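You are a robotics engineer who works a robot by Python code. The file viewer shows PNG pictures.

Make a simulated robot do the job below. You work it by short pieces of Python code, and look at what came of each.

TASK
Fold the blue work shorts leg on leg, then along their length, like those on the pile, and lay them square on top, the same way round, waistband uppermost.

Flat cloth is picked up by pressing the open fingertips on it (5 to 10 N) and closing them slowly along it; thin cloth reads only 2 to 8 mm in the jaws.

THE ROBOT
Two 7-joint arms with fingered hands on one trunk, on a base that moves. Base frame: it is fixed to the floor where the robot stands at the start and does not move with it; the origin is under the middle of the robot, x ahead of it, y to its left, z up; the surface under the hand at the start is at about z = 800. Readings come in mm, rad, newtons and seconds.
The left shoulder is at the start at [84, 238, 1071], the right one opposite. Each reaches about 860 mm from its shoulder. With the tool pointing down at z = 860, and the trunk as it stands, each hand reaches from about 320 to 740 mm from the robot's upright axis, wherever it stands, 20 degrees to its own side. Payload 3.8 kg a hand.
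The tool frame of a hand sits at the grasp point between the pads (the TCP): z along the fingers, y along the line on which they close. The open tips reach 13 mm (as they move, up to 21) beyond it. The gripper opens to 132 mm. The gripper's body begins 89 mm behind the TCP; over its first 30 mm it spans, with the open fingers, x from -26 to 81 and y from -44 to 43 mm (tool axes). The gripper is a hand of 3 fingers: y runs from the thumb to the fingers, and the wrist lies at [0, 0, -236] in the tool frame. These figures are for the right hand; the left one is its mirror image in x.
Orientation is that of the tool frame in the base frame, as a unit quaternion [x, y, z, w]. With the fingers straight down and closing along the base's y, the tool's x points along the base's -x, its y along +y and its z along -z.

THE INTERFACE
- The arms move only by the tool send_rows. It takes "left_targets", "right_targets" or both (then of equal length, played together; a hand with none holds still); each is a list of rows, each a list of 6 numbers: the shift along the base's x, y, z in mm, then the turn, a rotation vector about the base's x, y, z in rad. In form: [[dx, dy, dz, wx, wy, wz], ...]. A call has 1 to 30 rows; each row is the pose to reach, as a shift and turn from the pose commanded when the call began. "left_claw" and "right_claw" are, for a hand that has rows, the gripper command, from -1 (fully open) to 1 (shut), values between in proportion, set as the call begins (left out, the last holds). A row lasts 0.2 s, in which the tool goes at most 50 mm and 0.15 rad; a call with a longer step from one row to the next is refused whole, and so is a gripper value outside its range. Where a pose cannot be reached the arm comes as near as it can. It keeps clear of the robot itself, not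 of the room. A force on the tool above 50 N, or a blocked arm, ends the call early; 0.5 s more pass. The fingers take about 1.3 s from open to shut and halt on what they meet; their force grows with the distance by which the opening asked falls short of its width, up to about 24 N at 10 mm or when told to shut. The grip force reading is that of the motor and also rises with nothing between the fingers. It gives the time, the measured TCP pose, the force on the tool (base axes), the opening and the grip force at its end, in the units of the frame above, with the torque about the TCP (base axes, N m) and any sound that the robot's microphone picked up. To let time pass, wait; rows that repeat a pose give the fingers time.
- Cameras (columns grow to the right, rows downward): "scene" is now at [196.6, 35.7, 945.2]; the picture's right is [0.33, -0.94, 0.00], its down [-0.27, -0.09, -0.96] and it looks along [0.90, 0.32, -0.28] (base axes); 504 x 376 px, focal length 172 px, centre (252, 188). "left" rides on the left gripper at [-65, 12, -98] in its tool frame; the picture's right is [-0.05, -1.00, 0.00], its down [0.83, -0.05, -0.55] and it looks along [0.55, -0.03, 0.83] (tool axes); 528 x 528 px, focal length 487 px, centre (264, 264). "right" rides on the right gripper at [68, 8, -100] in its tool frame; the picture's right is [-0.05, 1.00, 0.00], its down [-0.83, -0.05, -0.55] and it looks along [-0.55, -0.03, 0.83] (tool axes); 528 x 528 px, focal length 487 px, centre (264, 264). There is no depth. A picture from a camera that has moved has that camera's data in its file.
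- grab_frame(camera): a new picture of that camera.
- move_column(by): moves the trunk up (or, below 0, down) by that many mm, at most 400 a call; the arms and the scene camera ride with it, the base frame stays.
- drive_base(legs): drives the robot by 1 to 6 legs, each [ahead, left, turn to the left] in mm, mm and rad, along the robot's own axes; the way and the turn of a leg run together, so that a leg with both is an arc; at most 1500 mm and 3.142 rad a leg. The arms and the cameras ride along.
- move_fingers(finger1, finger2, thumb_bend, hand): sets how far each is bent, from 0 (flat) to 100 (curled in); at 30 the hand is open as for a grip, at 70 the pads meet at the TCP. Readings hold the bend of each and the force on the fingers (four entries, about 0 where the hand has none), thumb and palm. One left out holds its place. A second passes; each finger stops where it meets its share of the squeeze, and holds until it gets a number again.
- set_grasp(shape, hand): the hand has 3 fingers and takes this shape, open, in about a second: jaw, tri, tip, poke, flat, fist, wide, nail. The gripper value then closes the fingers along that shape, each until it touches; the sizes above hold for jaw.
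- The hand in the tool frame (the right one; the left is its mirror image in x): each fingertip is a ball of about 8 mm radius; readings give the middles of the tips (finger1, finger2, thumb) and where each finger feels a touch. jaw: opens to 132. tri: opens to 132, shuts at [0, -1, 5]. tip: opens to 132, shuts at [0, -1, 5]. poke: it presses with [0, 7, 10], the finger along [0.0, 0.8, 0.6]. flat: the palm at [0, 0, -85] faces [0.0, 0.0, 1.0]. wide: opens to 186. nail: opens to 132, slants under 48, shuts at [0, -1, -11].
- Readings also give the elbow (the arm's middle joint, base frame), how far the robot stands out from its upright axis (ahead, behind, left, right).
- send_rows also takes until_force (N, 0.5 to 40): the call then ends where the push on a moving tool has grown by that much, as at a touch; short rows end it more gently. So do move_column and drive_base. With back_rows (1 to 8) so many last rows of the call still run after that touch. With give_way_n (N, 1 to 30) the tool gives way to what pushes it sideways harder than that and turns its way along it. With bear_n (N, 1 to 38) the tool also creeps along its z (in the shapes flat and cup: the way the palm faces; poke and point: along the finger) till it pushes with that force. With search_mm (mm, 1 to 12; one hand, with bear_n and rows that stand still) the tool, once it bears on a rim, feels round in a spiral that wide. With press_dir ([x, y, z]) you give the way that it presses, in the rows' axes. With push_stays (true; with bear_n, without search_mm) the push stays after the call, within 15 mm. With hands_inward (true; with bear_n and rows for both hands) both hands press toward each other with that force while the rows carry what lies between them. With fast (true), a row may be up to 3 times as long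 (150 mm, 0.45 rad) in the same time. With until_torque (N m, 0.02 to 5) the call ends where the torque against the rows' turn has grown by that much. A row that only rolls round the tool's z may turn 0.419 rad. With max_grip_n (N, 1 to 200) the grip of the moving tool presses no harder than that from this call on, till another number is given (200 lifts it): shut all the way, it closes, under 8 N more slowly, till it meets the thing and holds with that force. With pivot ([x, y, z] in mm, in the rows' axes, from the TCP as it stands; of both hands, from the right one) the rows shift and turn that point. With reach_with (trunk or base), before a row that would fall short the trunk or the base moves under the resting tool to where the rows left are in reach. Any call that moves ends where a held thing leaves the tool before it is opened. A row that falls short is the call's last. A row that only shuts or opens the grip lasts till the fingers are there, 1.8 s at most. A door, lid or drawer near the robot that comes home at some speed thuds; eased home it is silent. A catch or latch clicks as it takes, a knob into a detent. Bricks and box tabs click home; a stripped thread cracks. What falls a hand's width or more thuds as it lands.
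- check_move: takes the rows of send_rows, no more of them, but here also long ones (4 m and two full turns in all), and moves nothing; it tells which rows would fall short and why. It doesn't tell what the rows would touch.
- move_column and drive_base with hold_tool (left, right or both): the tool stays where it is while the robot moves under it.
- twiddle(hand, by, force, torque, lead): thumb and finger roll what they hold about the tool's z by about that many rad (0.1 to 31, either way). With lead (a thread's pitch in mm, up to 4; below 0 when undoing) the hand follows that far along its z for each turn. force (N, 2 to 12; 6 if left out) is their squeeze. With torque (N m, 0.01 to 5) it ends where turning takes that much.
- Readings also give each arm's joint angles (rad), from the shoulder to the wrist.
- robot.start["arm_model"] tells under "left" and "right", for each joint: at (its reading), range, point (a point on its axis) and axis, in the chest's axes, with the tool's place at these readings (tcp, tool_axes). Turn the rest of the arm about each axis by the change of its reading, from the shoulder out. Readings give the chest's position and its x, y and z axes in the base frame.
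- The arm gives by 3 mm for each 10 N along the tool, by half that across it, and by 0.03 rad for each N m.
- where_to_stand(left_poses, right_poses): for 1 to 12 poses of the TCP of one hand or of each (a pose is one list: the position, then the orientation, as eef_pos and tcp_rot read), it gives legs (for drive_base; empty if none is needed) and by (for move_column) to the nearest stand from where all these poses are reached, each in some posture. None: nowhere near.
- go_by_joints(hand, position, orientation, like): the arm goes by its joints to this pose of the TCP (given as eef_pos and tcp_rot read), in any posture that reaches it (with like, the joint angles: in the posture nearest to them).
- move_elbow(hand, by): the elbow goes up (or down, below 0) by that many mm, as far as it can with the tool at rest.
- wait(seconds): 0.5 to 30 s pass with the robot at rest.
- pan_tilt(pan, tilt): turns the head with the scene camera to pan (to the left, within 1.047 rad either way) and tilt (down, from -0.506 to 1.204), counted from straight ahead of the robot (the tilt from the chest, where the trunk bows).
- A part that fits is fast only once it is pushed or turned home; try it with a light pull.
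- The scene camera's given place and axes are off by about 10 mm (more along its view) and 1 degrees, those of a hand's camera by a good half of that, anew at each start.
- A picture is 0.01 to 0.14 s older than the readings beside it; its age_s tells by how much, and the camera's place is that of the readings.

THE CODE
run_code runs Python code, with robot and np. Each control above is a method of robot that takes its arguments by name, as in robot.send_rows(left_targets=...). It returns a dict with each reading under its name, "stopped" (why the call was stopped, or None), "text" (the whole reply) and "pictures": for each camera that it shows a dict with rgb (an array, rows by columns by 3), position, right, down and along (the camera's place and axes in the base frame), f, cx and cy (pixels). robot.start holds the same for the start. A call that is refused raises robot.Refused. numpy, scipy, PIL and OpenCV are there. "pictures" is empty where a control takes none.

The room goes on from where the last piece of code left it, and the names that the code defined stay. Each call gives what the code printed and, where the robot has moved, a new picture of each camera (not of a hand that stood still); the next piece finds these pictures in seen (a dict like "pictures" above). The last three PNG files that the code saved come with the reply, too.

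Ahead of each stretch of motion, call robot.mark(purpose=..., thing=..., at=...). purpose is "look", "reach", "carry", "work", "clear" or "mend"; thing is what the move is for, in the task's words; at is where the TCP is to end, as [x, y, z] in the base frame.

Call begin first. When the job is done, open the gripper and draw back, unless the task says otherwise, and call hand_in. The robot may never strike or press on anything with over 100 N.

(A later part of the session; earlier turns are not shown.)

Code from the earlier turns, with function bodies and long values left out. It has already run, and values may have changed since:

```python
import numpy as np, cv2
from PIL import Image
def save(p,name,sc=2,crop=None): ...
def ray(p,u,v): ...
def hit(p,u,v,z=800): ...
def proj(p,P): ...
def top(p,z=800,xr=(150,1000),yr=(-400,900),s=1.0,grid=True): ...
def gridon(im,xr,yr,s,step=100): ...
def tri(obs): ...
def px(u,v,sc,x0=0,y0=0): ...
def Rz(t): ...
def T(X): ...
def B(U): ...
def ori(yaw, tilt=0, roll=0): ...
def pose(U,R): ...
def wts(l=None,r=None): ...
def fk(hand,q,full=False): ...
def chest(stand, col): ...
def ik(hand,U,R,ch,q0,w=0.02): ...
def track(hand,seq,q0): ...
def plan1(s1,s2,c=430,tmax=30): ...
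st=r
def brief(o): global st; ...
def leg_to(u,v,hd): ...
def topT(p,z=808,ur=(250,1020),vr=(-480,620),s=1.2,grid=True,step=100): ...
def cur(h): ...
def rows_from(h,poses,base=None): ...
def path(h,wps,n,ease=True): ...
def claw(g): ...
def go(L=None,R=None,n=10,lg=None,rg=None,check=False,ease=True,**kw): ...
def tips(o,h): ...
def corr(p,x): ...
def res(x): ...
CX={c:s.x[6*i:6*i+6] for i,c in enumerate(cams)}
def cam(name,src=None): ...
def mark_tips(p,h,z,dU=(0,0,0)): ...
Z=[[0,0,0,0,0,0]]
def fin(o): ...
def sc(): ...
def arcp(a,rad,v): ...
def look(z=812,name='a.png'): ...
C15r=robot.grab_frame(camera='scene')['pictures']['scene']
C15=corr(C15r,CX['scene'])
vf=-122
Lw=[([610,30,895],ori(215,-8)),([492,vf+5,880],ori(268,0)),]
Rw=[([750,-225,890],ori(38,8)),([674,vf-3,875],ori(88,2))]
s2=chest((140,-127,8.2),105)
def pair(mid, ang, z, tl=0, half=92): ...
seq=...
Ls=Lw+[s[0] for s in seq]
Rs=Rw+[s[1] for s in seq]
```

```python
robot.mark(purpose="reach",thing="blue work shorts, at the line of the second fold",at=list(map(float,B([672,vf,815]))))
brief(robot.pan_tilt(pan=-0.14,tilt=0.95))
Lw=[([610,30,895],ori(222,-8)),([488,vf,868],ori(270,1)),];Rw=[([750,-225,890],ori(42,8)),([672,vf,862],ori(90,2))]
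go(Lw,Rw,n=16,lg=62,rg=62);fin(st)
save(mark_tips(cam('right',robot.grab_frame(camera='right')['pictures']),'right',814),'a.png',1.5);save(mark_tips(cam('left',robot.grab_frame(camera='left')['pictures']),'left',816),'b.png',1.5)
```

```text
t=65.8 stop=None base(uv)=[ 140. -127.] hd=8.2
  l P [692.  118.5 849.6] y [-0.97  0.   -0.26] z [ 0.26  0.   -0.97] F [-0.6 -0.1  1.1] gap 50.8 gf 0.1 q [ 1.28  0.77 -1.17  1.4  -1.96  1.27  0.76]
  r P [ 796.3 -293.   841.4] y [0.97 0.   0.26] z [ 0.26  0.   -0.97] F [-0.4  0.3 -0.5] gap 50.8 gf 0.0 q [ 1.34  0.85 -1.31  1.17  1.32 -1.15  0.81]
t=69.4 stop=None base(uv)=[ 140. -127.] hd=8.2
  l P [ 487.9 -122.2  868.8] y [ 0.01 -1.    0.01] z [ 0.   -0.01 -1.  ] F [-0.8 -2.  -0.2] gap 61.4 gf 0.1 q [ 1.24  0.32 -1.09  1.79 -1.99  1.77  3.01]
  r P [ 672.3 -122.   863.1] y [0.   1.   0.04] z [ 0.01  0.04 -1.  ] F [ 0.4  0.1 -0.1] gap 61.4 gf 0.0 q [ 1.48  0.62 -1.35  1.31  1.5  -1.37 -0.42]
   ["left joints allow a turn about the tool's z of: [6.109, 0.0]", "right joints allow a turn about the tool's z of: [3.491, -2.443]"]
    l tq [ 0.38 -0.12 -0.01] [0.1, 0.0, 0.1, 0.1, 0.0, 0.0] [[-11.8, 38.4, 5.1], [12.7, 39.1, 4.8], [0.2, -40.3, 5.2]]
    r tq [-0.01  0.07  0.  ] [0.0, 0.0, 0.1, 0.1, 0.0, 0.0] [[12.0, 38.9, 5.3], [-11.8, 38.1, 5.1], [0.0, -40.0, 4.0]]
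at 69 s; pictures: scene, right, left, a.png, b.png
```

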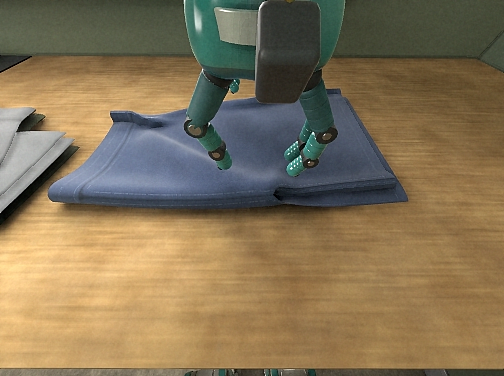

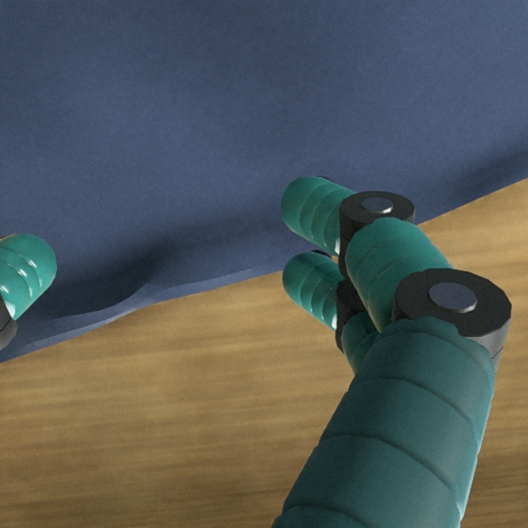

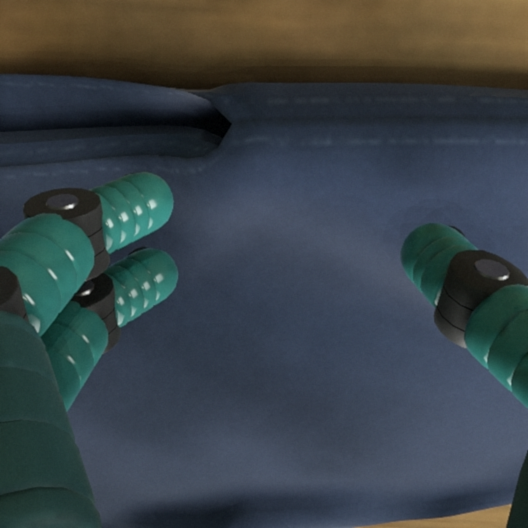

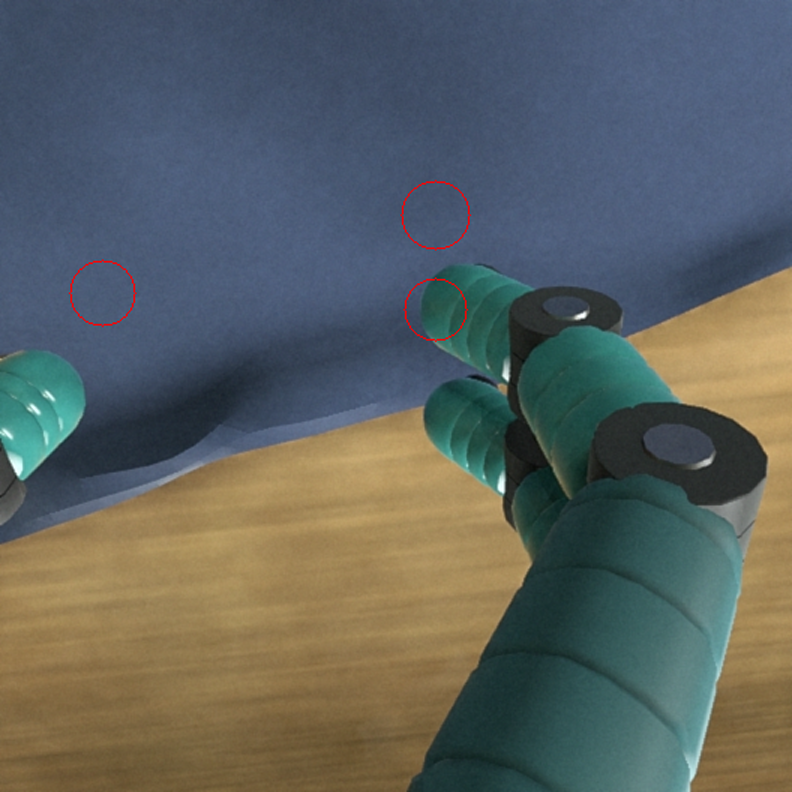

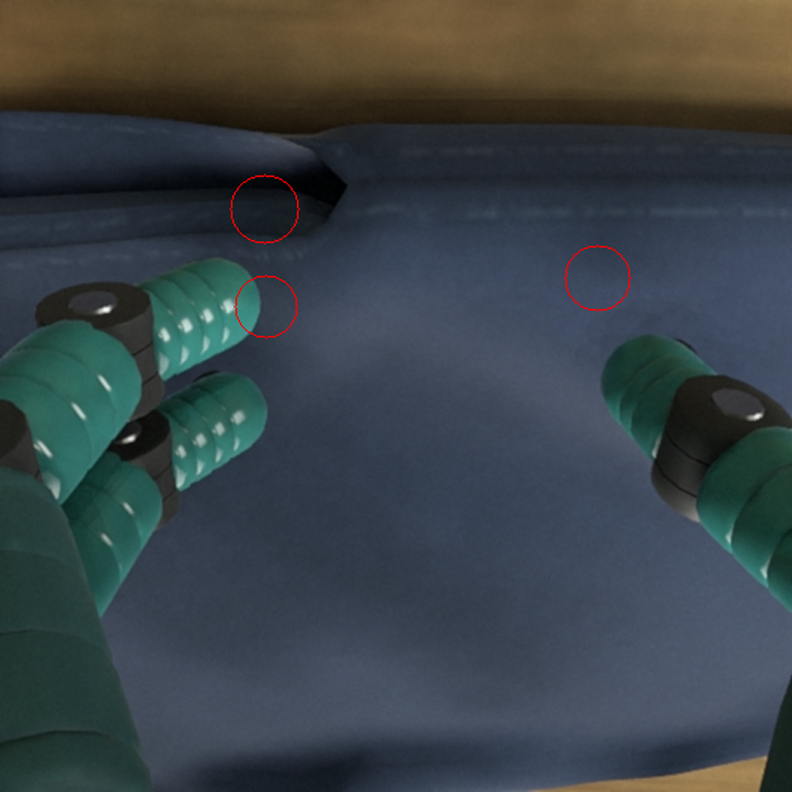

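```python
go([([496,vf,826],ori(270,1))],[([676,vf,820],ori(90,2))],n=4);fin(st)
o=brief(robot.send_rows(left_targets=Z*5,right_targets=Z*5,bear_n=8));fin(o)
```

```text
t=70.7 stop=None base(uv)=[ 140. -127.] hd=8.2
  l P [ 495.8 -122.6  825.8] y [-0.   -1.    0.01] z [ 0.   -0.01 -1.  ] F [-0.9 -2.4  0.2] gap 61.4 gf 0.2 q [ 1.19  0.31 -1.15  1.71 -2.05  1.69  2.94]
  r P [ 675.1 -121.9  819.2] y [-0.    1.    0.03] z [ 0.    0.03 -1.  ] F [ 0.2  0.2 -0.2] gap 61.4 gf 0.2 q [ 1.42  0.56 -1.37  1.23  1.46 -1.31 -0.47]
   ["left joints allow a turn about the tool's z of: [5.934, -0.349]", "right joints allow a turn about the tool's z of: [3.491, -2.443]"]
    l tq [ 0.45 -0.09 -0.01] [0.0, 0.1, 0.1, 0.0, 0.0, 0.1] [[-11.8, 38.4, 5.1], [12.7, 39.1, 4.8], [0.2, -40.3, 5.2]]
    r tq [-0.04  0.04  0.  ] [0.1, 0.0, 0.0, 0.0, 0.0, 0.0] [[12.0, 38.9, 5.3], [-11.8, 38.1, 5.1], [0.0, -40.0, 4.0]]
t=72.3 stop=None base(uv)=[ 140. -127.] hd=8.2
  l P [ 496.1 -122.7  820.7] y [-0.   -1.    0.02] z [ 0.   -0.02 -1.  ] F [ 0.2 -1.3  9.2] gap 61.7 gf 0.0 q [ 1.18  0.31 -1.16  1.7  -2.06  1.68  2.93]
  r P [ 675.8 -121.6  814.2] y [-0.    1.    0.02] z [-0.    0.02 -1.  ] F [ 0.6 -0.2  9.9] gap 61.7 gf 0.1 q [ 1.41  0.55 -1.38  1.2   1.45 -1.32 -0.48]
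   ["left joints allow a turn about the tool's z of: [5.934, -0.349]", "right joints allow a turn about the tool's z of: [3.491, -2.443]"]
    l tq [ 0.63 -0.1  -0.04] [0.0, 0.0, 0.0, 0.1, 0.0, 0.0] [[-12.1, 38.1, 6.2], [12.4, 38.1, 6.1], [0.2, -40.3, 5.2]]
    r tq [-0.44  0.05  0.  ] [0.0, 0.0, 0.0, 0.1, 0.0, 0.1] [[12.0, 38.9, 5.3], [-12.2, 38.7, 5.4], [0.0, -40.0, 4.0]]
at 72 s; pictures: scene, right, left
```

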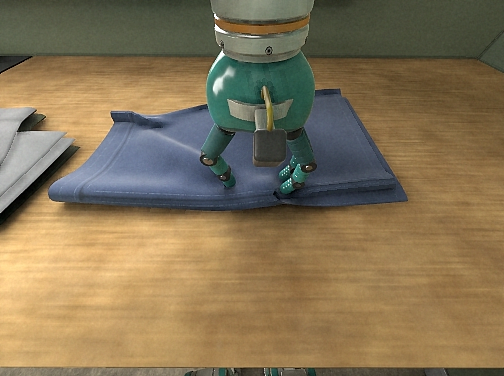

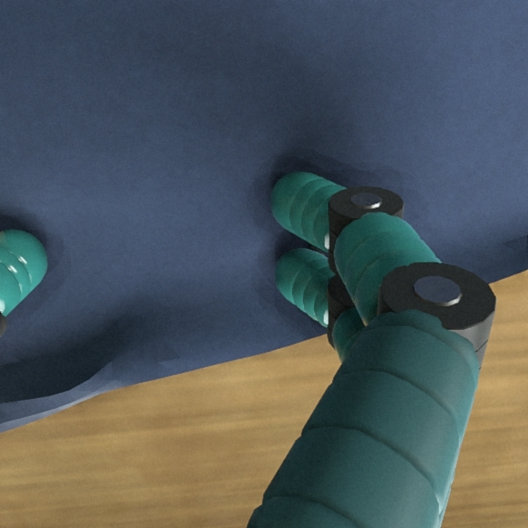

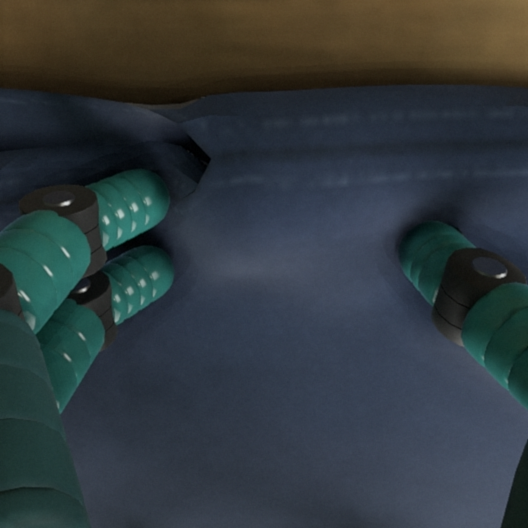

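```python
wl=B([0.006,0,0]);wr=B([-0.02,0,0])
o=brief(robot.send_rows(left_targets=[[0,0,0]+list(wl)]*3,right_targets=[[0,0,0]+list(wr)]*3,bear_n=8));fin(o)
```

```text
t=73.4 stop=None base(uv)=[ 140. -127.] hd=8.2
  l P [ 496.  -122.2  820.7] y [-0.   -1.    0.01] z [ 0.   -0.01 -1.  ] F [-0.5 -2.2  6.6] gap 62.0 gf 0.1 q [ 1.18  0.31 -1.16  1.7  -2.06  1.68  2.94]
  r P [ 675.9 -121.7  814.5] y [-0.    1.    0.01] z [ 0.    0.01 -1.  ] F [-0.   0.4  7.6] gap 61.7 gf 0.1 q [ 1.42  0.54 -1.38  1.2   1.45 -1.33 -0.47]
   ["left joints allow a turn about the tool's z of: [5.934, -0.349]", "right joints allow a turn about the tool's z of: [3.491, -2.443]"]
    l tq [ 0.59 -0.08 -0.01] [0.0, 0.0, 0.1, 0.1, 0.0, 0.1] [[-11.9, 39.0, 5.3], [11.7, 39.2, 4.8], [0.2, -40.3, 5.2]]
    r tq [-0.23  0.04 -0.02] [0.0, 0.0, 0.0, 0.0, 0.0, 0.1] [[12.0, 38.9, 5.3], [-11.1, 38.6, 5.8], [0.5, -40.0, 5.0]]
at 73 s; pictures: scene
```

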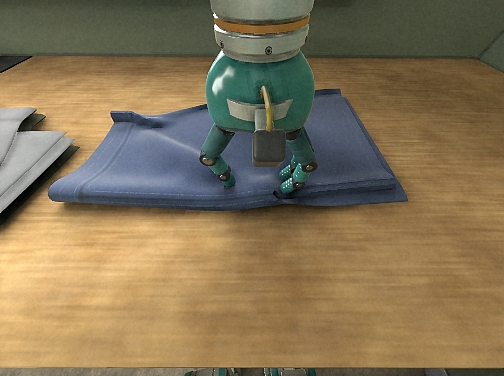

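```python
robot.mark(purpose="work",thing="blue work shorts: pinch all layers on the fold line",at=list(map(float,B([676,vf,814]))))
for g in (50,38):
    o=brief(robot.send_rows(left_targets=Z*2,right_targets=Z*2,left_claw=claw(g),right_claw=claw(g),bear_n=8));fin(o)
save(sc(),'a.png',3)
```

```text
t=74.4 stop=None base(uv)=[ 140. -127.] hd=8.2
  l P [ 496.5 -122.4  818.3] y [-0.   -1.    0.02] z [ 0.   -0.02 -1.  ] F [-0.8 -2.2  2.4] gap 38.1 gf 10.9 q [ 1.18  0.31 -1.16  1.7  -2.06  1.67  2.94]
  r P [ 675.5 -121.1  811.6] y [-0.    1.    0.01] z [-0.    0.01 -1.  ] F [-0.2  0.8  2.4] gap 35.6 gf 8.6 q [ 1.42  0.54 -1.38  1.2   1.45 -1.32 -0.48]
   ["left joints allow a turn about the tool's z of: [5.934, -0.349]", "right joints allow a turn about the tool's z of: [3.491, -2.443]"]
    l tq [ 0.38 -0.12 -0.01] [0.1, 0.0, 0.0, 0.0, 0.1, 0.1] [[-11.7, 22.8, 2.7], [12.5, 23.0, 3.4], [0.1, -19.6, 0.1]]
    r tq [ 0.04 -0.02  0.  ] [0.0, 0.0, 0.0, 0.1, 0.0, 0.0] [[12.5, 21.6, 2.0], [-11.8, 21.9, 1.2], [0.1, -16.4, 0.0]]
t=76.0 stop=None base(uv)=[ 140. -127.] hd=8.2
  l P [ 496.1 -123.2  820.4] y [-0.   -1.    0.01] z [-0.   -0.01 -1.  ] F [-0.6 -3.5  9.9] gap 38.4 gf 0.1 q [ 1.18  0.3  -1.16  1.69 -2.06  1.68  2.93]
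  r P [ 676.  -121.5  813. ] y [-0.    1.    0.02] z [-0.    0.02 -1.  ] F [0.1 0.6 7.9] gap 37.8 gf 2.3 q [ 1.41  0.54 -1.38  1.2   1.45 -1.32 -0.48]
   ["left joints allow a turn about the tool's z of: [5.934, -0.349]", "right joints allow a turn about the tool's z of: [3.491, -2.443]"]
    l tq [ 0.5  -0.08 -0.01] [0.1, 0.0, 0.0, 0.1, 0.0, 0.0] [[-11.8, 27.8, 5.0], [12.0, 27.9, 5.2], [-0.4, -28.0, 4.0]]
    r tq [-0.01 -0.    0.  ] [0.0, 0.0, 0.1, 0.1, 0.0, 0.0] [[12.0, 25.5, 5.2], [-12.2, 25.0, 5.3], [0.3, -25.7, 3.3]]
at 76 s; pictures: scene, right, left, a.png
```

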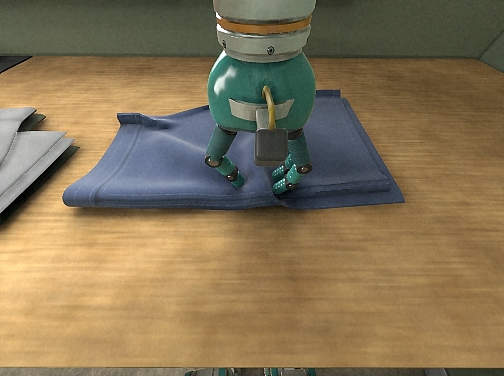

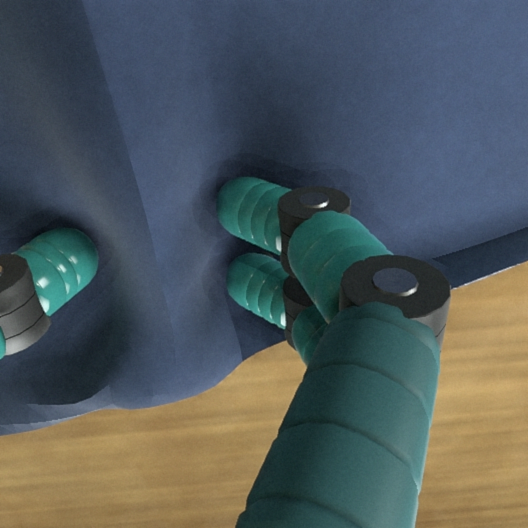

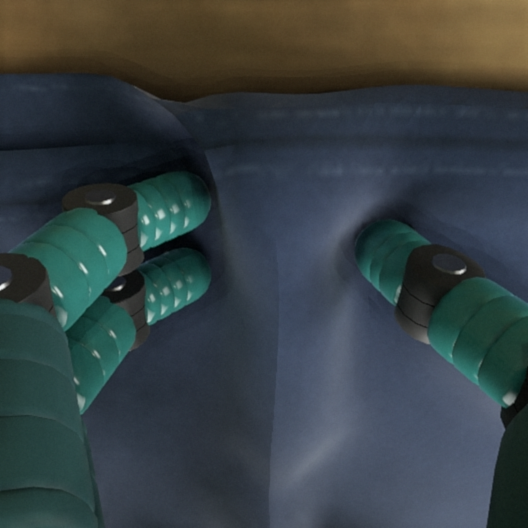

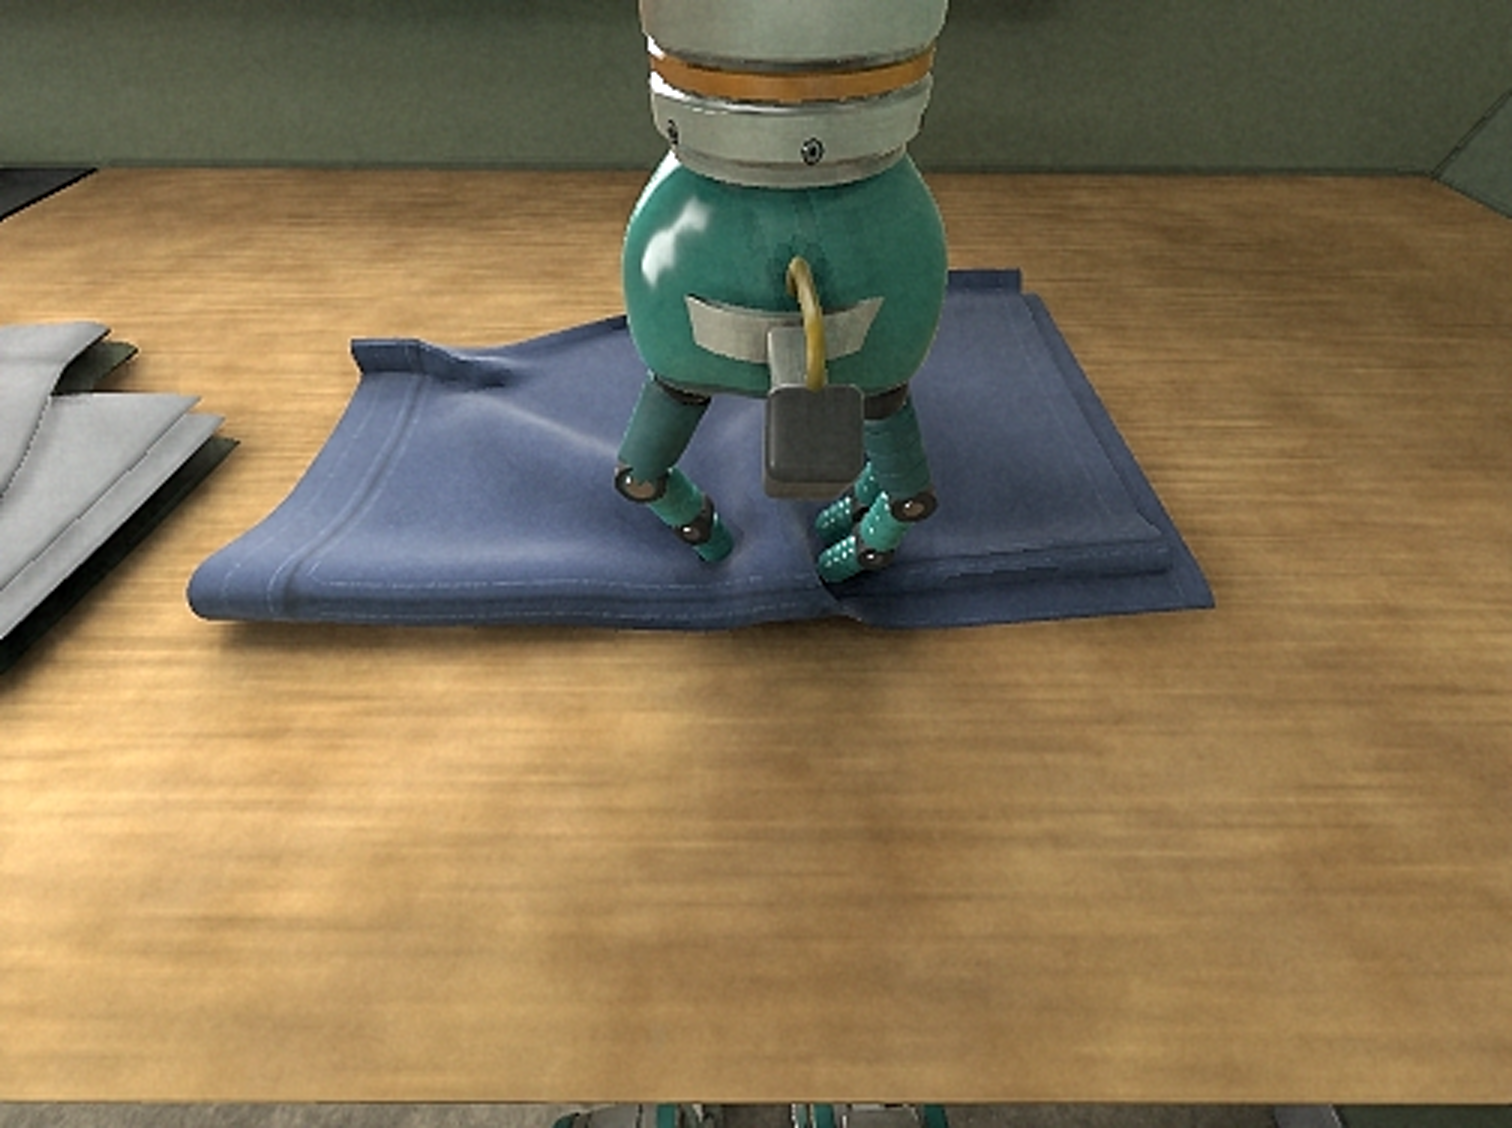

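```python
for g in (24,0):
    o=brief(robot.send_rows(left_targets=Z*3,right_targets=Z*3,left_claw=claw(g),right_claw=claw(g),bear_n=8));fin(o)
save(sc(),'a.png',3)
```

```text
t=77.3 stop=None base(uv)=[ 139. -127.] hd=8.2
  l P [ 496.1 -122.5  819.4] y [-0.   -1.    0.01] z [-0.   -0.01 -1.  ] F [-0.3 -2.7  4. ] gap 17.7 gf 5.0 q [ 1.18  0.3  -1.16  1.7  -2.06  1.68  2.93]
  r P [ 675.8 -121.1  811.8] y [-0.    1.    0.02] z [-0.    0.02 -1.  ] F [-0.8  0.   9.6] gap 16.7 gf 2.0 q [ 1.41  0.54 -1.38  1.2   1.45 -1.32 -0.48]
   ["left joints allow a turn about the tool's z of: [5.934, -0.349]", "right joints allow a turn about the tool's z of: [3.491, -2.443]"]
    l tq [ 0.4  -0.12 -0.02] [0.1, 0.1, 0.0, 0.0, 0.0, 0.1] [[-11.6, 12.3, 3.3], [11.5, 12.5, 2.9], [0.1, -11.2, 1.2]]
    r tq [0.03 0.05 0.01] [0.0, 0.0, 0.1, 0.1, 0.0, 0.1] [[12.3, 11.9, 3.3], [-11.7, 12.5, 3.1], [-0.3, -12.8, 1.6]]
t=78.7 stop=None base(uv)=[ 140. -127.] hd=8.2
  l P [ 496.  -122.4  819.1] y [-0.   -1.    0.01] z [ 0.   -0.01 -1.  ] F [-0.2 -2.6  7.4] gap 12.7 gf 24.8 q [ 1.18  0.31 -1.16  1.7  -2.06  1.67  2.93]
  r P [ 675.8 -121.5  812. ] y [-0.    1.    0.02] z [-0.    0.02 -1.  ] F [-0.1  0.5  7.7] gap 13.3 gf 24.0 q [ 1.41  0.54 -1.38  1.2   1.44 -1.32 -0.48]
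   ["left joints allow a turn about the tool's z of: [5.934, -0.349]", "right joints allow a turn about the tool's z of: [3.491, -2.443]"]
    l tq [ 0.4  -0.09 -0.02] [0.0, 0.0, 0.0, 0.0, 0.1, 0.0] [[-11.9, 10.0, 4.4], [12.2, 10.6, 3.4], [0.1, -10.0, 1.8]]
    r tq [-0.02  0.04  0.  ] [0.0, 0.0, 0.0, 0.0, 0.0, 0.0] [[11.7, 10.0, 3.0], [-12.7, 10.7, 3.2], [1.1, -8.5, 1.4]]
at 79 s; pictures: scene, right, left, a.png
```

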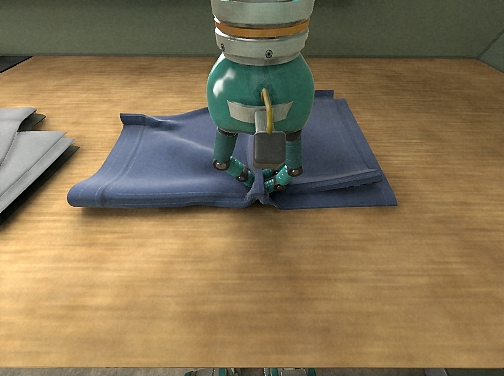

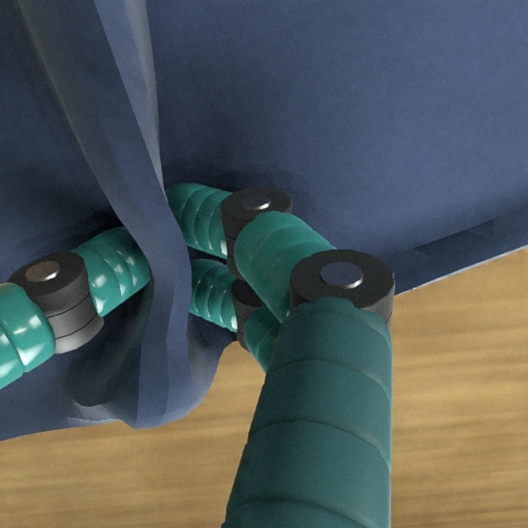

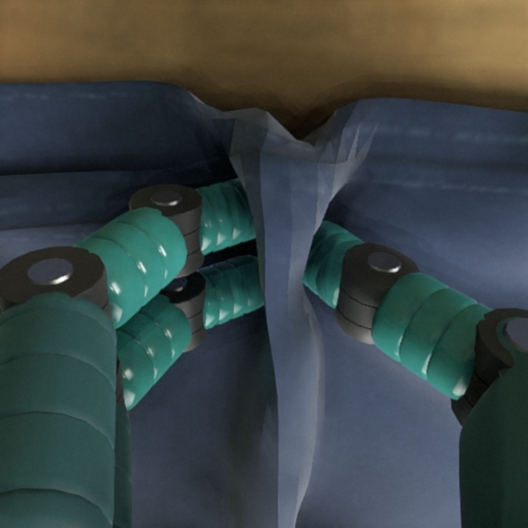

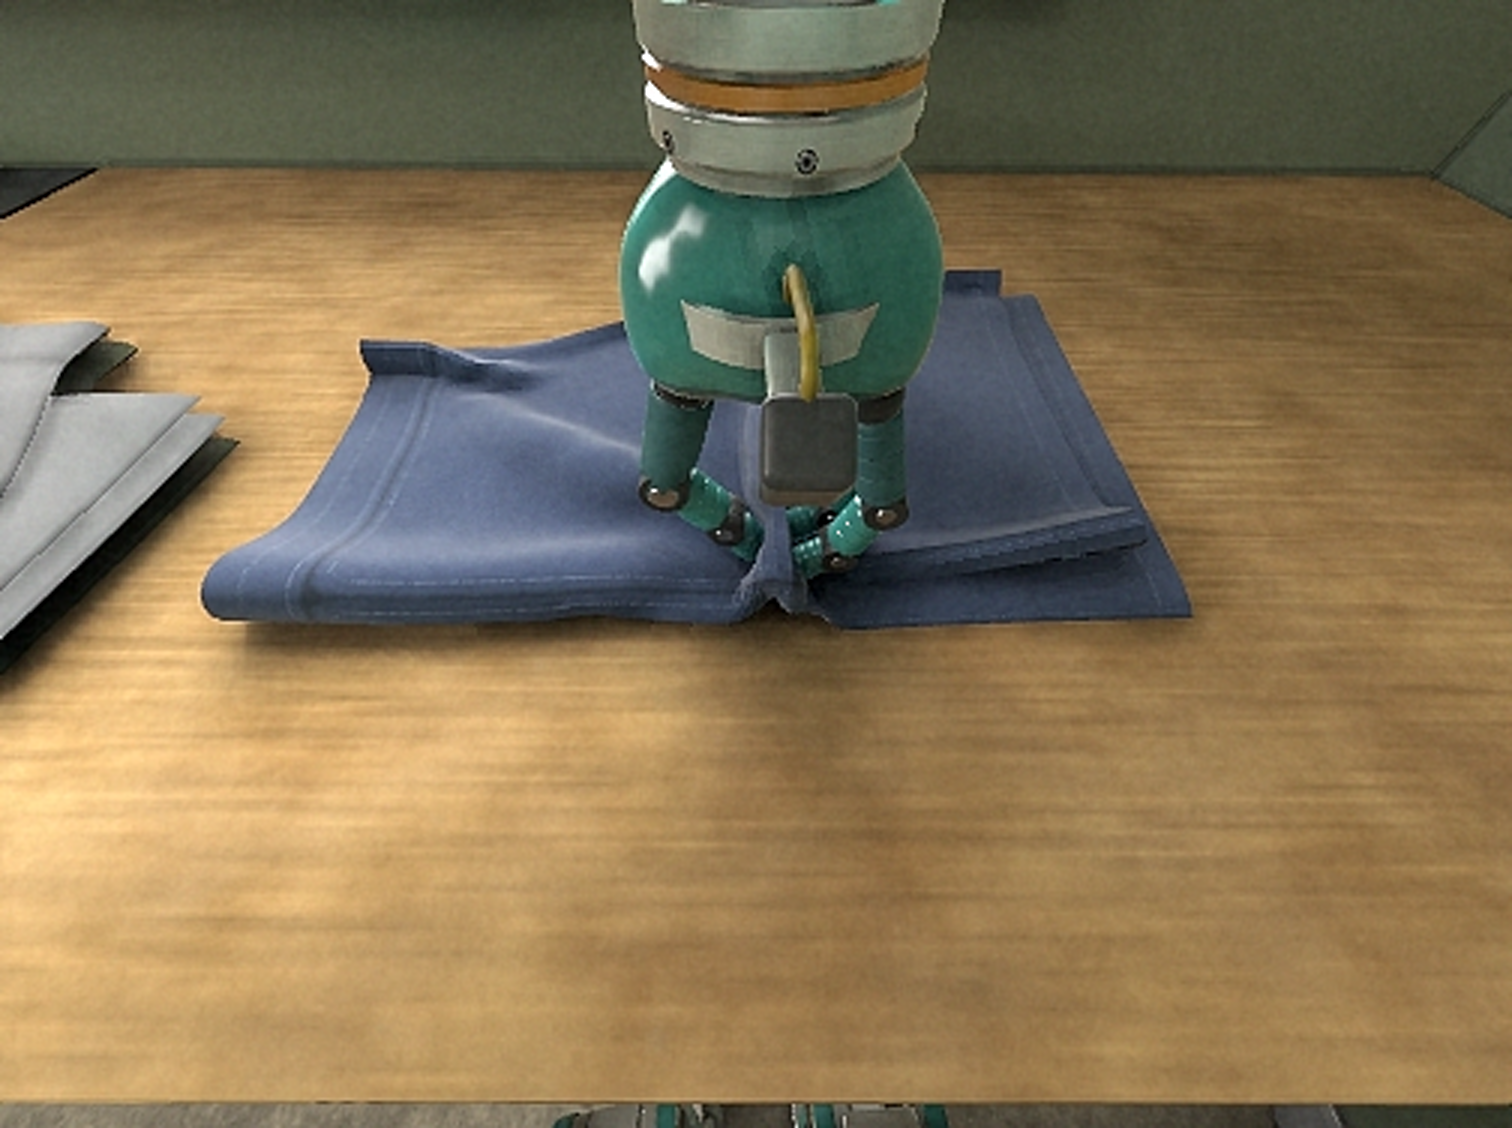

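```python
robot.mark(purpose="work",thing="blue work shorts: lift at the fold line so that they fold along their length",at=list(map(float,B([676,vf,1110]))))
go([([496,vf,872],ori(270,0))],[([676,vf,865],ori(90,0))],n=5);fin(st)
save(sc(),'a.png',3)
```

```text
t=80.7 stop=None base(uv)=[ 140. -127.] hd=8.2
  l P [ 496.  -121.3  868.4] y [-0.01 -1.   -0.01] z [-0.    0.01 -1.  ] F [-0.4 -2.1 -0.6] gap 11.2 gf 24.5 q [ 1.25  0.31 -1.1   1.75 -1.98  1.78  2.98]
  r P [ 676.3 -122.5  859.7] y [-0.  1. -0.] z [-0.01 -0.   -1.  ] F [ 0.   0.3 -0.8] gap 11.5 gf 24.1 q [ 1.48  0.58 -1.34  1.25  1.48 -1.42 -0.45]
   ["left joints allow a turn about the tool's z of: [5.934, -0.175]", "right joints allow a turn about the tool's z of: [3.491, -2.443]"]
    l tq [ 0.36 -0.12 -0.02] [0.1, 0.0, 0.0, 0.0, 0.0, 0.1] [[-11.9, 10.0, 4.4], [12.5, 8.4, 3.2], [-0.3, -9.0, 1.9]]
    r tq [-0.01  0.07 -0.01] [0.1, 0.1, 0.0, 0.0, 0.0, 0.1] [[11.7, 10.0, 3.0], [-12.6, 9.6, 3.8], [1.1, -8.5, 1.4]]
at 81 s; pictures: scene, right, left, a.png
```

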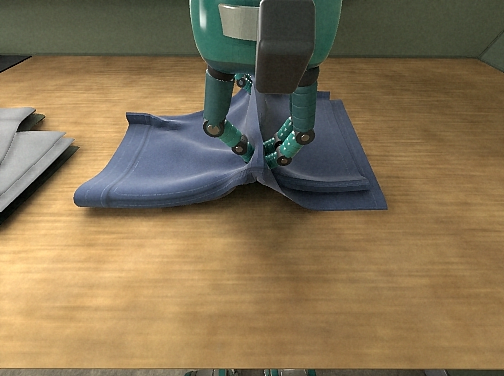

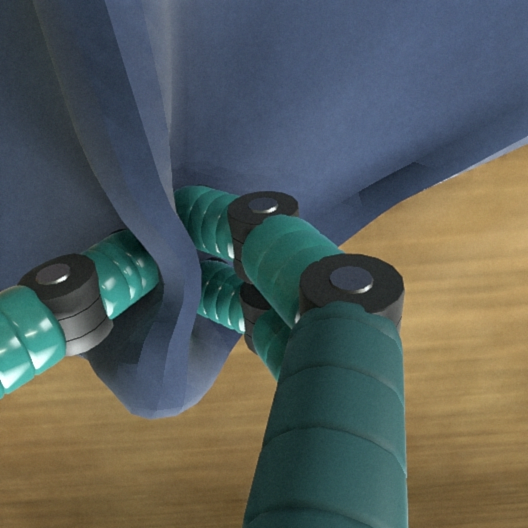

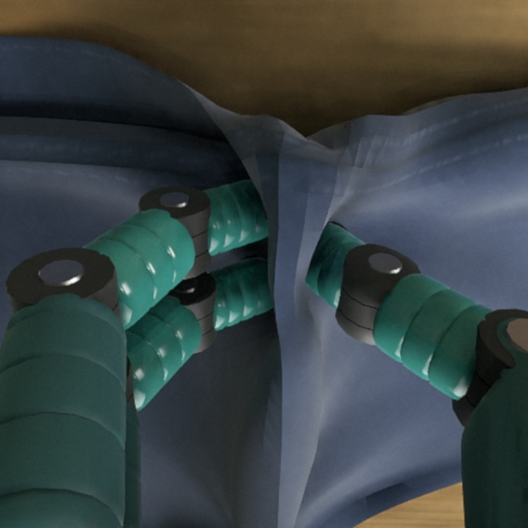

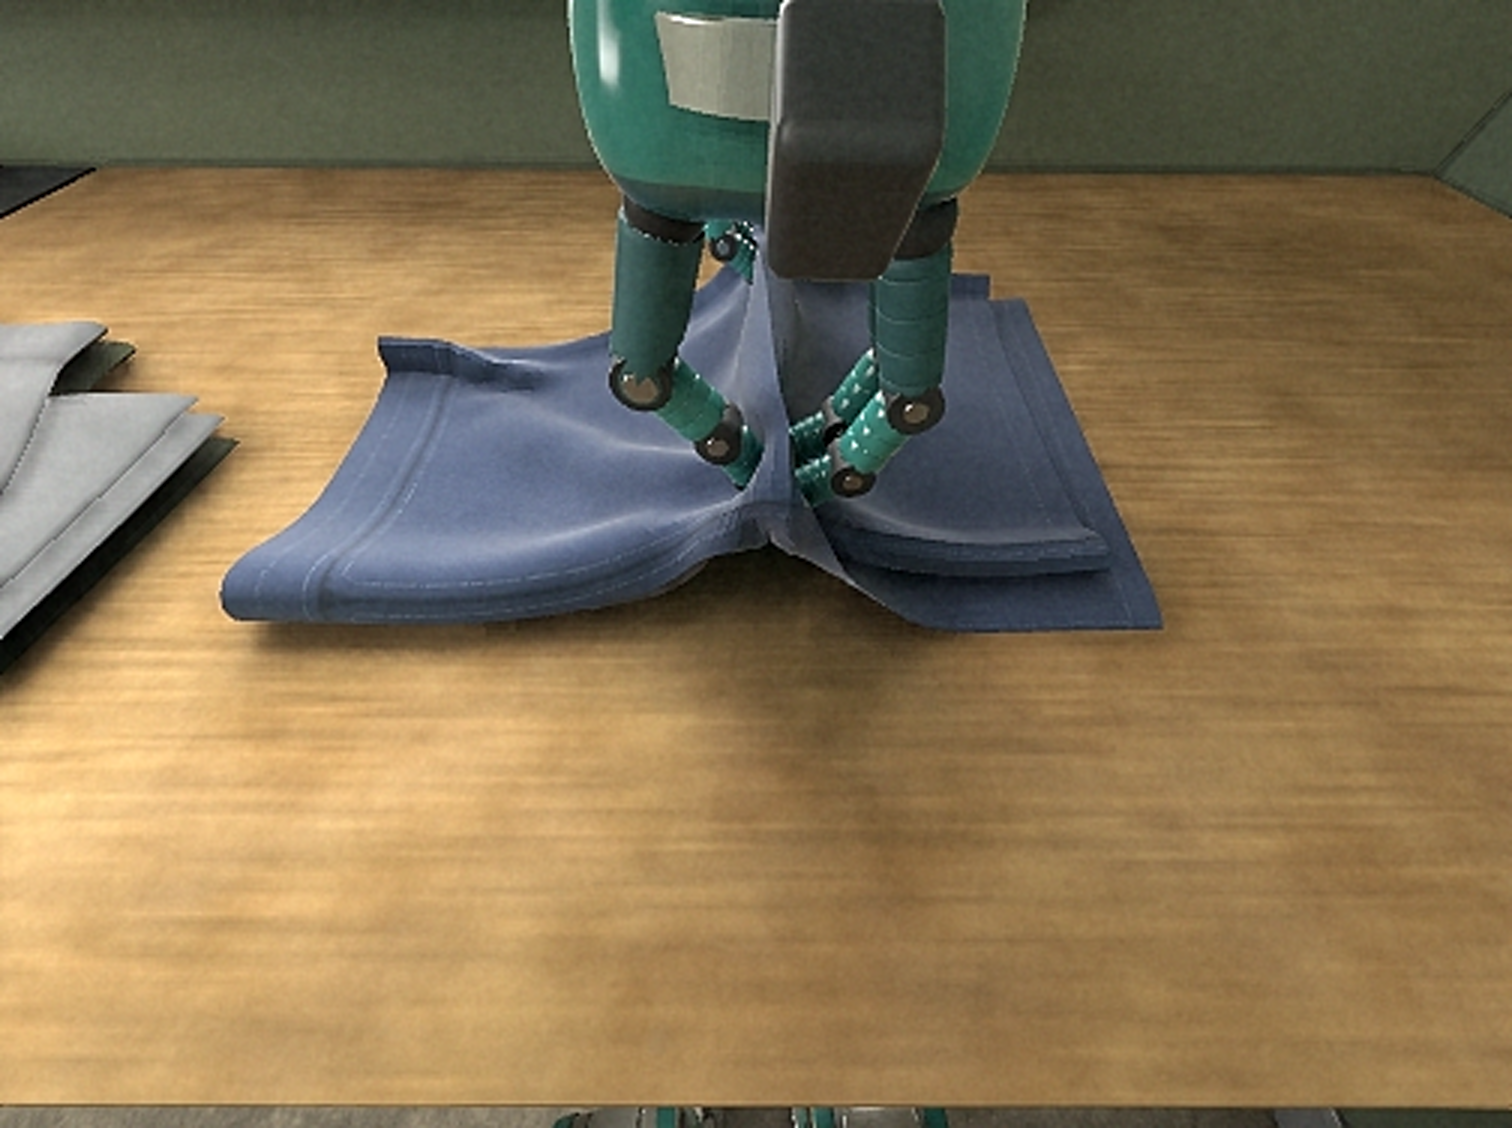

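```python
go([([496,vf,950],ori(269,0))],[([676,vf-2,943],ori(89,0))],n=5);fin(st)
save(sc(),'a.png',3)
```

```text
t=83.8 stop=None base(uv)=[ 140. -127.] hd=8.2
  l P [ 496.2 -121.9  949.7] y [-0.01 -1.    0.  ] z [-0.01 -0.   -1.  ] F [-0.6 -2.2 -0.8] gap 11.2 gf 23.9 q [ 1.33  0.3  -0.93  1.79 -1.87  1.94  3.01]
  r P [ 675.5 -124.   943.7] y [0.02 1.   0.  ] z [ 0.01  0.   -1.  ] F [-0.   0.1 -1.2] gap 11.5 gf 23.6 q [ 1.59  0.65 -1.29  1.33  1.57 -1.53 -0.39]
   ["left joints allow a turn about the tool's z of: [5.934, 0.0]", "right joints allow a turn about the tool's z of: [3.316, -2.618]"]
    l tq [ 0.4  -0.11 -0.02] [0.0, 0.0, 0.0, 0.1, 0.1, 0.1] [[-11.9, 10.0, 4.4], [12.5, 8.4, 3.2], [-0.3, -9.0, 1.9]]
    r tq [0.01 0.04 0.  ] [0.1, 0.0, 0.1, 0.1, 0.0, 0.1] [[11.7, 10.0, 3.0], [-12.6, 9.6, 3.8], [1.1, -8.5, 1.4]]
at 84 s; pictures: scene, right, left, a.png
```

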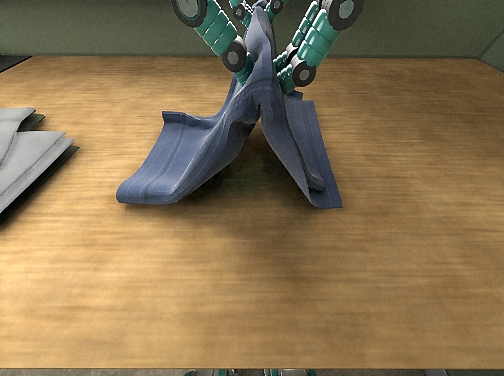

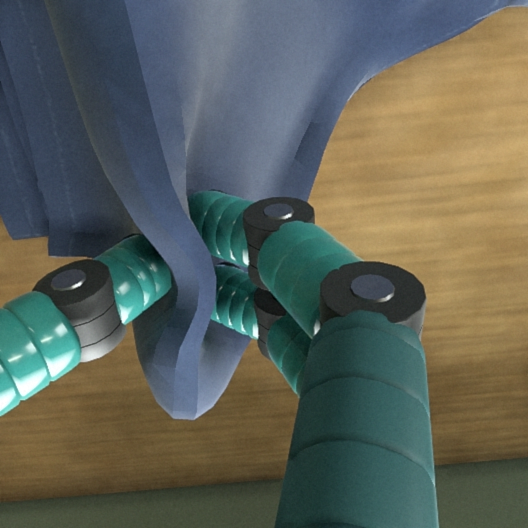

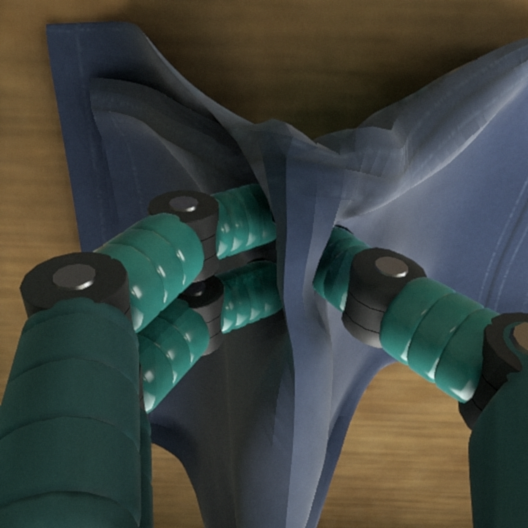

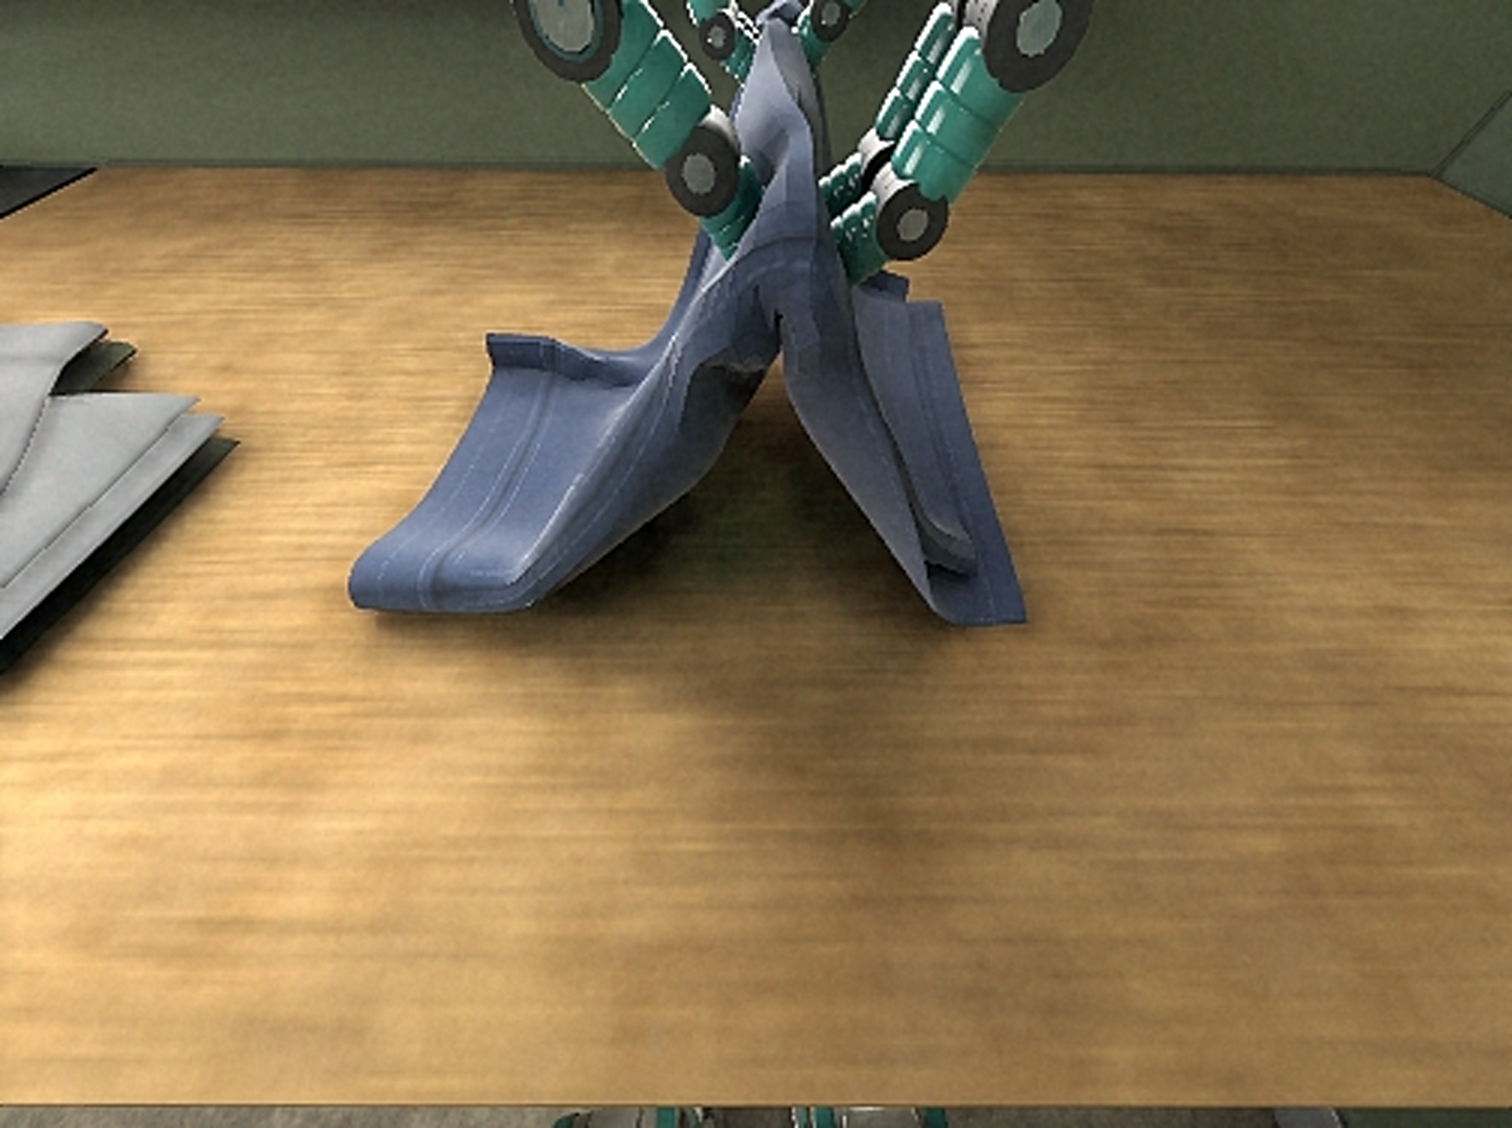

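```python
seq=[pair((586,vf),-2,1020,0,90),pair((596,vf+5),-14,1088,3,90),pair((635,-92),-46,1112,15,90),pair((714,-44),-81.8,1112,30,90)]
Lw=[s[0] for s in seq];Rw=[(np.array(s[1][0])-[0,0,6],s[1][1]) for s in seq]
go(Lw,Rw,n=28,check=True)
a=np.array(rows_from('left',path('left',Lw,28)));print(np.linalg.norm(np.diff(a[:,:3],axis=0),axis=1).max(),np.linalg.norm(np.diff(a[:,3:],axis=0),axis=1).max())
s3=chest((-70,342,0),105)
for h,i in (('left',0),('right',1)):
    track(h,[(n,*pair((u,342),-90,z,tl,90)[i],s3) for n,u,z,tl in (('a',510,1112,30),('b',680,1060,45),('c',570,975,45),('d',480,895,48),('e',412,848,50))],[1.73,.77,-1,1.95,-1.74,1.73,1.37] if i==0 else [1.78,1.13,-1.1,2.18,1.53,-1.68,1.58])
```

```text
left hand would fall short: row 6, 7, 8 (row 6: joint 6, 7 at its end (1 is at the shoulder); short by 10.0 mm and 0.0 rad; another posture of the arm reaches the last pose; with reach_with the robot looks for a place from which the rows are in reach)
left fingertips at the last pose, as now bent (base frame): [[606.0, 340.0, 1103.0], [620.0, 320.0, 1105.0], [626.0, 338.0, 1115.0]]
right fingertips at the last pose, as now bent (base frame): [[718.0, 198.0, 1108.0], [731.0, 178.0, 1108.0], [710.0, 179.0, 1101.0]]
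19.68947232390051 0.1092198326594351
left a [ 1.7   0.8  -1.08  1.61 -1.91  1.58  1.14] 0 0 elbow [ 258.  690. 1248.]
left b [ 1.66  0.55 -1.21  0.99 -2.17  1.1   0.9 ] 0 0 elbow [ 280.  618. 1208.]
left c [ 1.45  0.73 -1.24  1.62 -2.43  1.25  1.31] 0 0 elbow [ 259.  694. 1160.]
left d [ 1.25  0.76 -1.33  1.93 -2.75  1.38  1.58] 0 0 elbow [ 236.  719. 1102.]
left e [ 1.49  0.71 -1.84  2.08 -2.84  1.41  2.09] 0 0 elbow [ 261.  687. 1153.]
right a [ 1.79  0.84 -1.22  1.61  1.32 -1.48  1.17] 0 0 elbow [ 252.   -9. 1275.]
right b [ 1.71  0.57 -1.34  0.99  1.06 -1.04  0.94] 0 0 elbow [ 279.   66. 1224.]
right c [ 1.54  0.76 -1.37  1.62  0.77 -1.19  1.39] 0 0 elbow [ 262.   -8. 1186.]
right d [ 1.35  0.78 -1.45  1.93  0.43 -1.34  1.67] 0 0 elbow [ 245.  -31. 1129.]
right e [ 1.22  0.74 -1.54  2.08  0.21 -1.48  1.82] 0 0 elbow [ 230.  -34. 1086.]
at 84 s; pictures: scene
```

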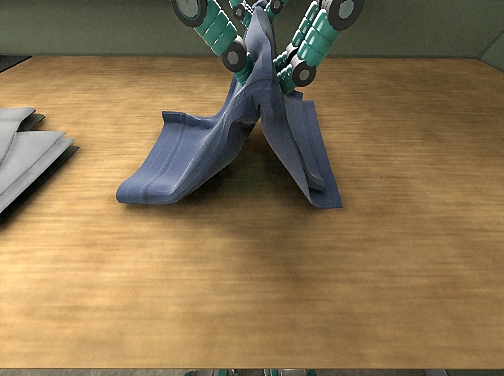

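```python
seq=[pair((598,vf),-10,1020,-4,90),pair((615,vf+8),-26,1088,0,90),pair((655,-88),-54,1112,13,90),pair((714,-44),-81.8,1112,30,90)]
Lw=[s[0] for s in seq];Rw=[(np.array(s[1][0])-[0,0,6],s[1][1]) for s in seq]
go(Lw,Rw,n=24,check=True)
```

```text
every row is in reach
left fingertips at the last pose, as now bent (base frame): [[606.0, 340.0, 1103.0], [620.0, 320.0, 1105.0], [626.0, 338.0, 1115.0]]
right fingertips at the last pose, as now bent (base frame): [[718.0, 198.0, 1108.0], [731.0, 178.0, 1108.0], [710.0, 179.0, 1101.0]]
at 84 s; pictures: scene
```

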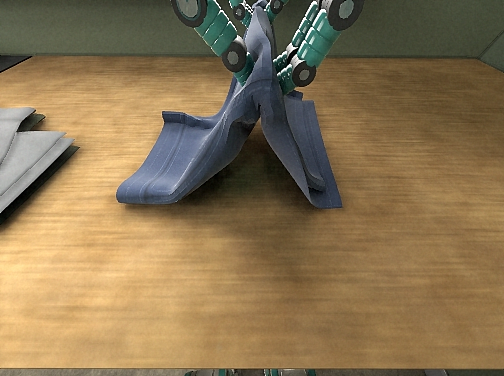

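```python
go(Lw,Rw,n=24);fin(st)
brief(robot.pan_tilt(pan=0.0,tilt=0.5))
save(sc(),'a.png',3)
```

```text
t=89.0 stop=None base(uv)=[ 140. -127.] hd=8.2
  l P [ 701.4   45.  1111.6] y [-0.86 -0.13 -0.5 ] z [ 0.5   0.07 -0.87] F [-0.6 -0.3  0.8] gap 8.7 gf 23.7 q [ 1.83  0.84 -1.28  1.61 -1.79  1.44  1.18]
  r P [ 726.4 -131.9 1105.9] y [0.86 0.13 0.5 ] z [ 0.49  0.08 -0.87] F [-0.1  1.6 -1.7] gap 10.8 gf 23.7 q [ 1.78  0.86 -1.22  1.63  1.31 -1.47  1.18]
   ["left joints allow a turn about the tool's z of: [4.189, -2.094]", "right joints allow a turn about the tool's z of: [2.094, -4.189]"]
    l tq [-0.21  0.1  -0.11] [0.1, 0.0, 0.0, 0.1, 0.0, 0.1] [[-12.4, 8.9, 3.9], [12.5, 8.4, 3.2], [0.0, -8.4, 1.6]]
    r tq [0.02 0.02 0.02] [0.0, 0.0, 0.0, 0.1, 0.1, 0.1] [[11.6, 9.0, 3.3], [-12.6, 9.6, 3.8], [1.1, -8.5, 1.4]]
t=90.6 stop=None base(uv)=[ 140. -127.] hd=8.2
  l P [ 701.1   44.5 1111.4] y [-0.86 -0.13 -0.5 ] z [ 0.5   0.07 -0.87] F [-0.6 -0.6  0.9] gap 8.7 gf 24.0 q [ 1.83  0.84 -1.28  1.61 -1.79  1.44  1.18]
  r P [ 726.7 -133.  1105.7] y [0.86 0.13 0.5 ] z [ 0.49  0.08 -0.87] F [-0.1  1.8 -1.8] gap 10.8 gf 24.4 q [ 1.78  0.86 -1.22  1.63  1.31 -1.47  1.17]
at 91 s; pictures: scene, right, left, a.png
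```

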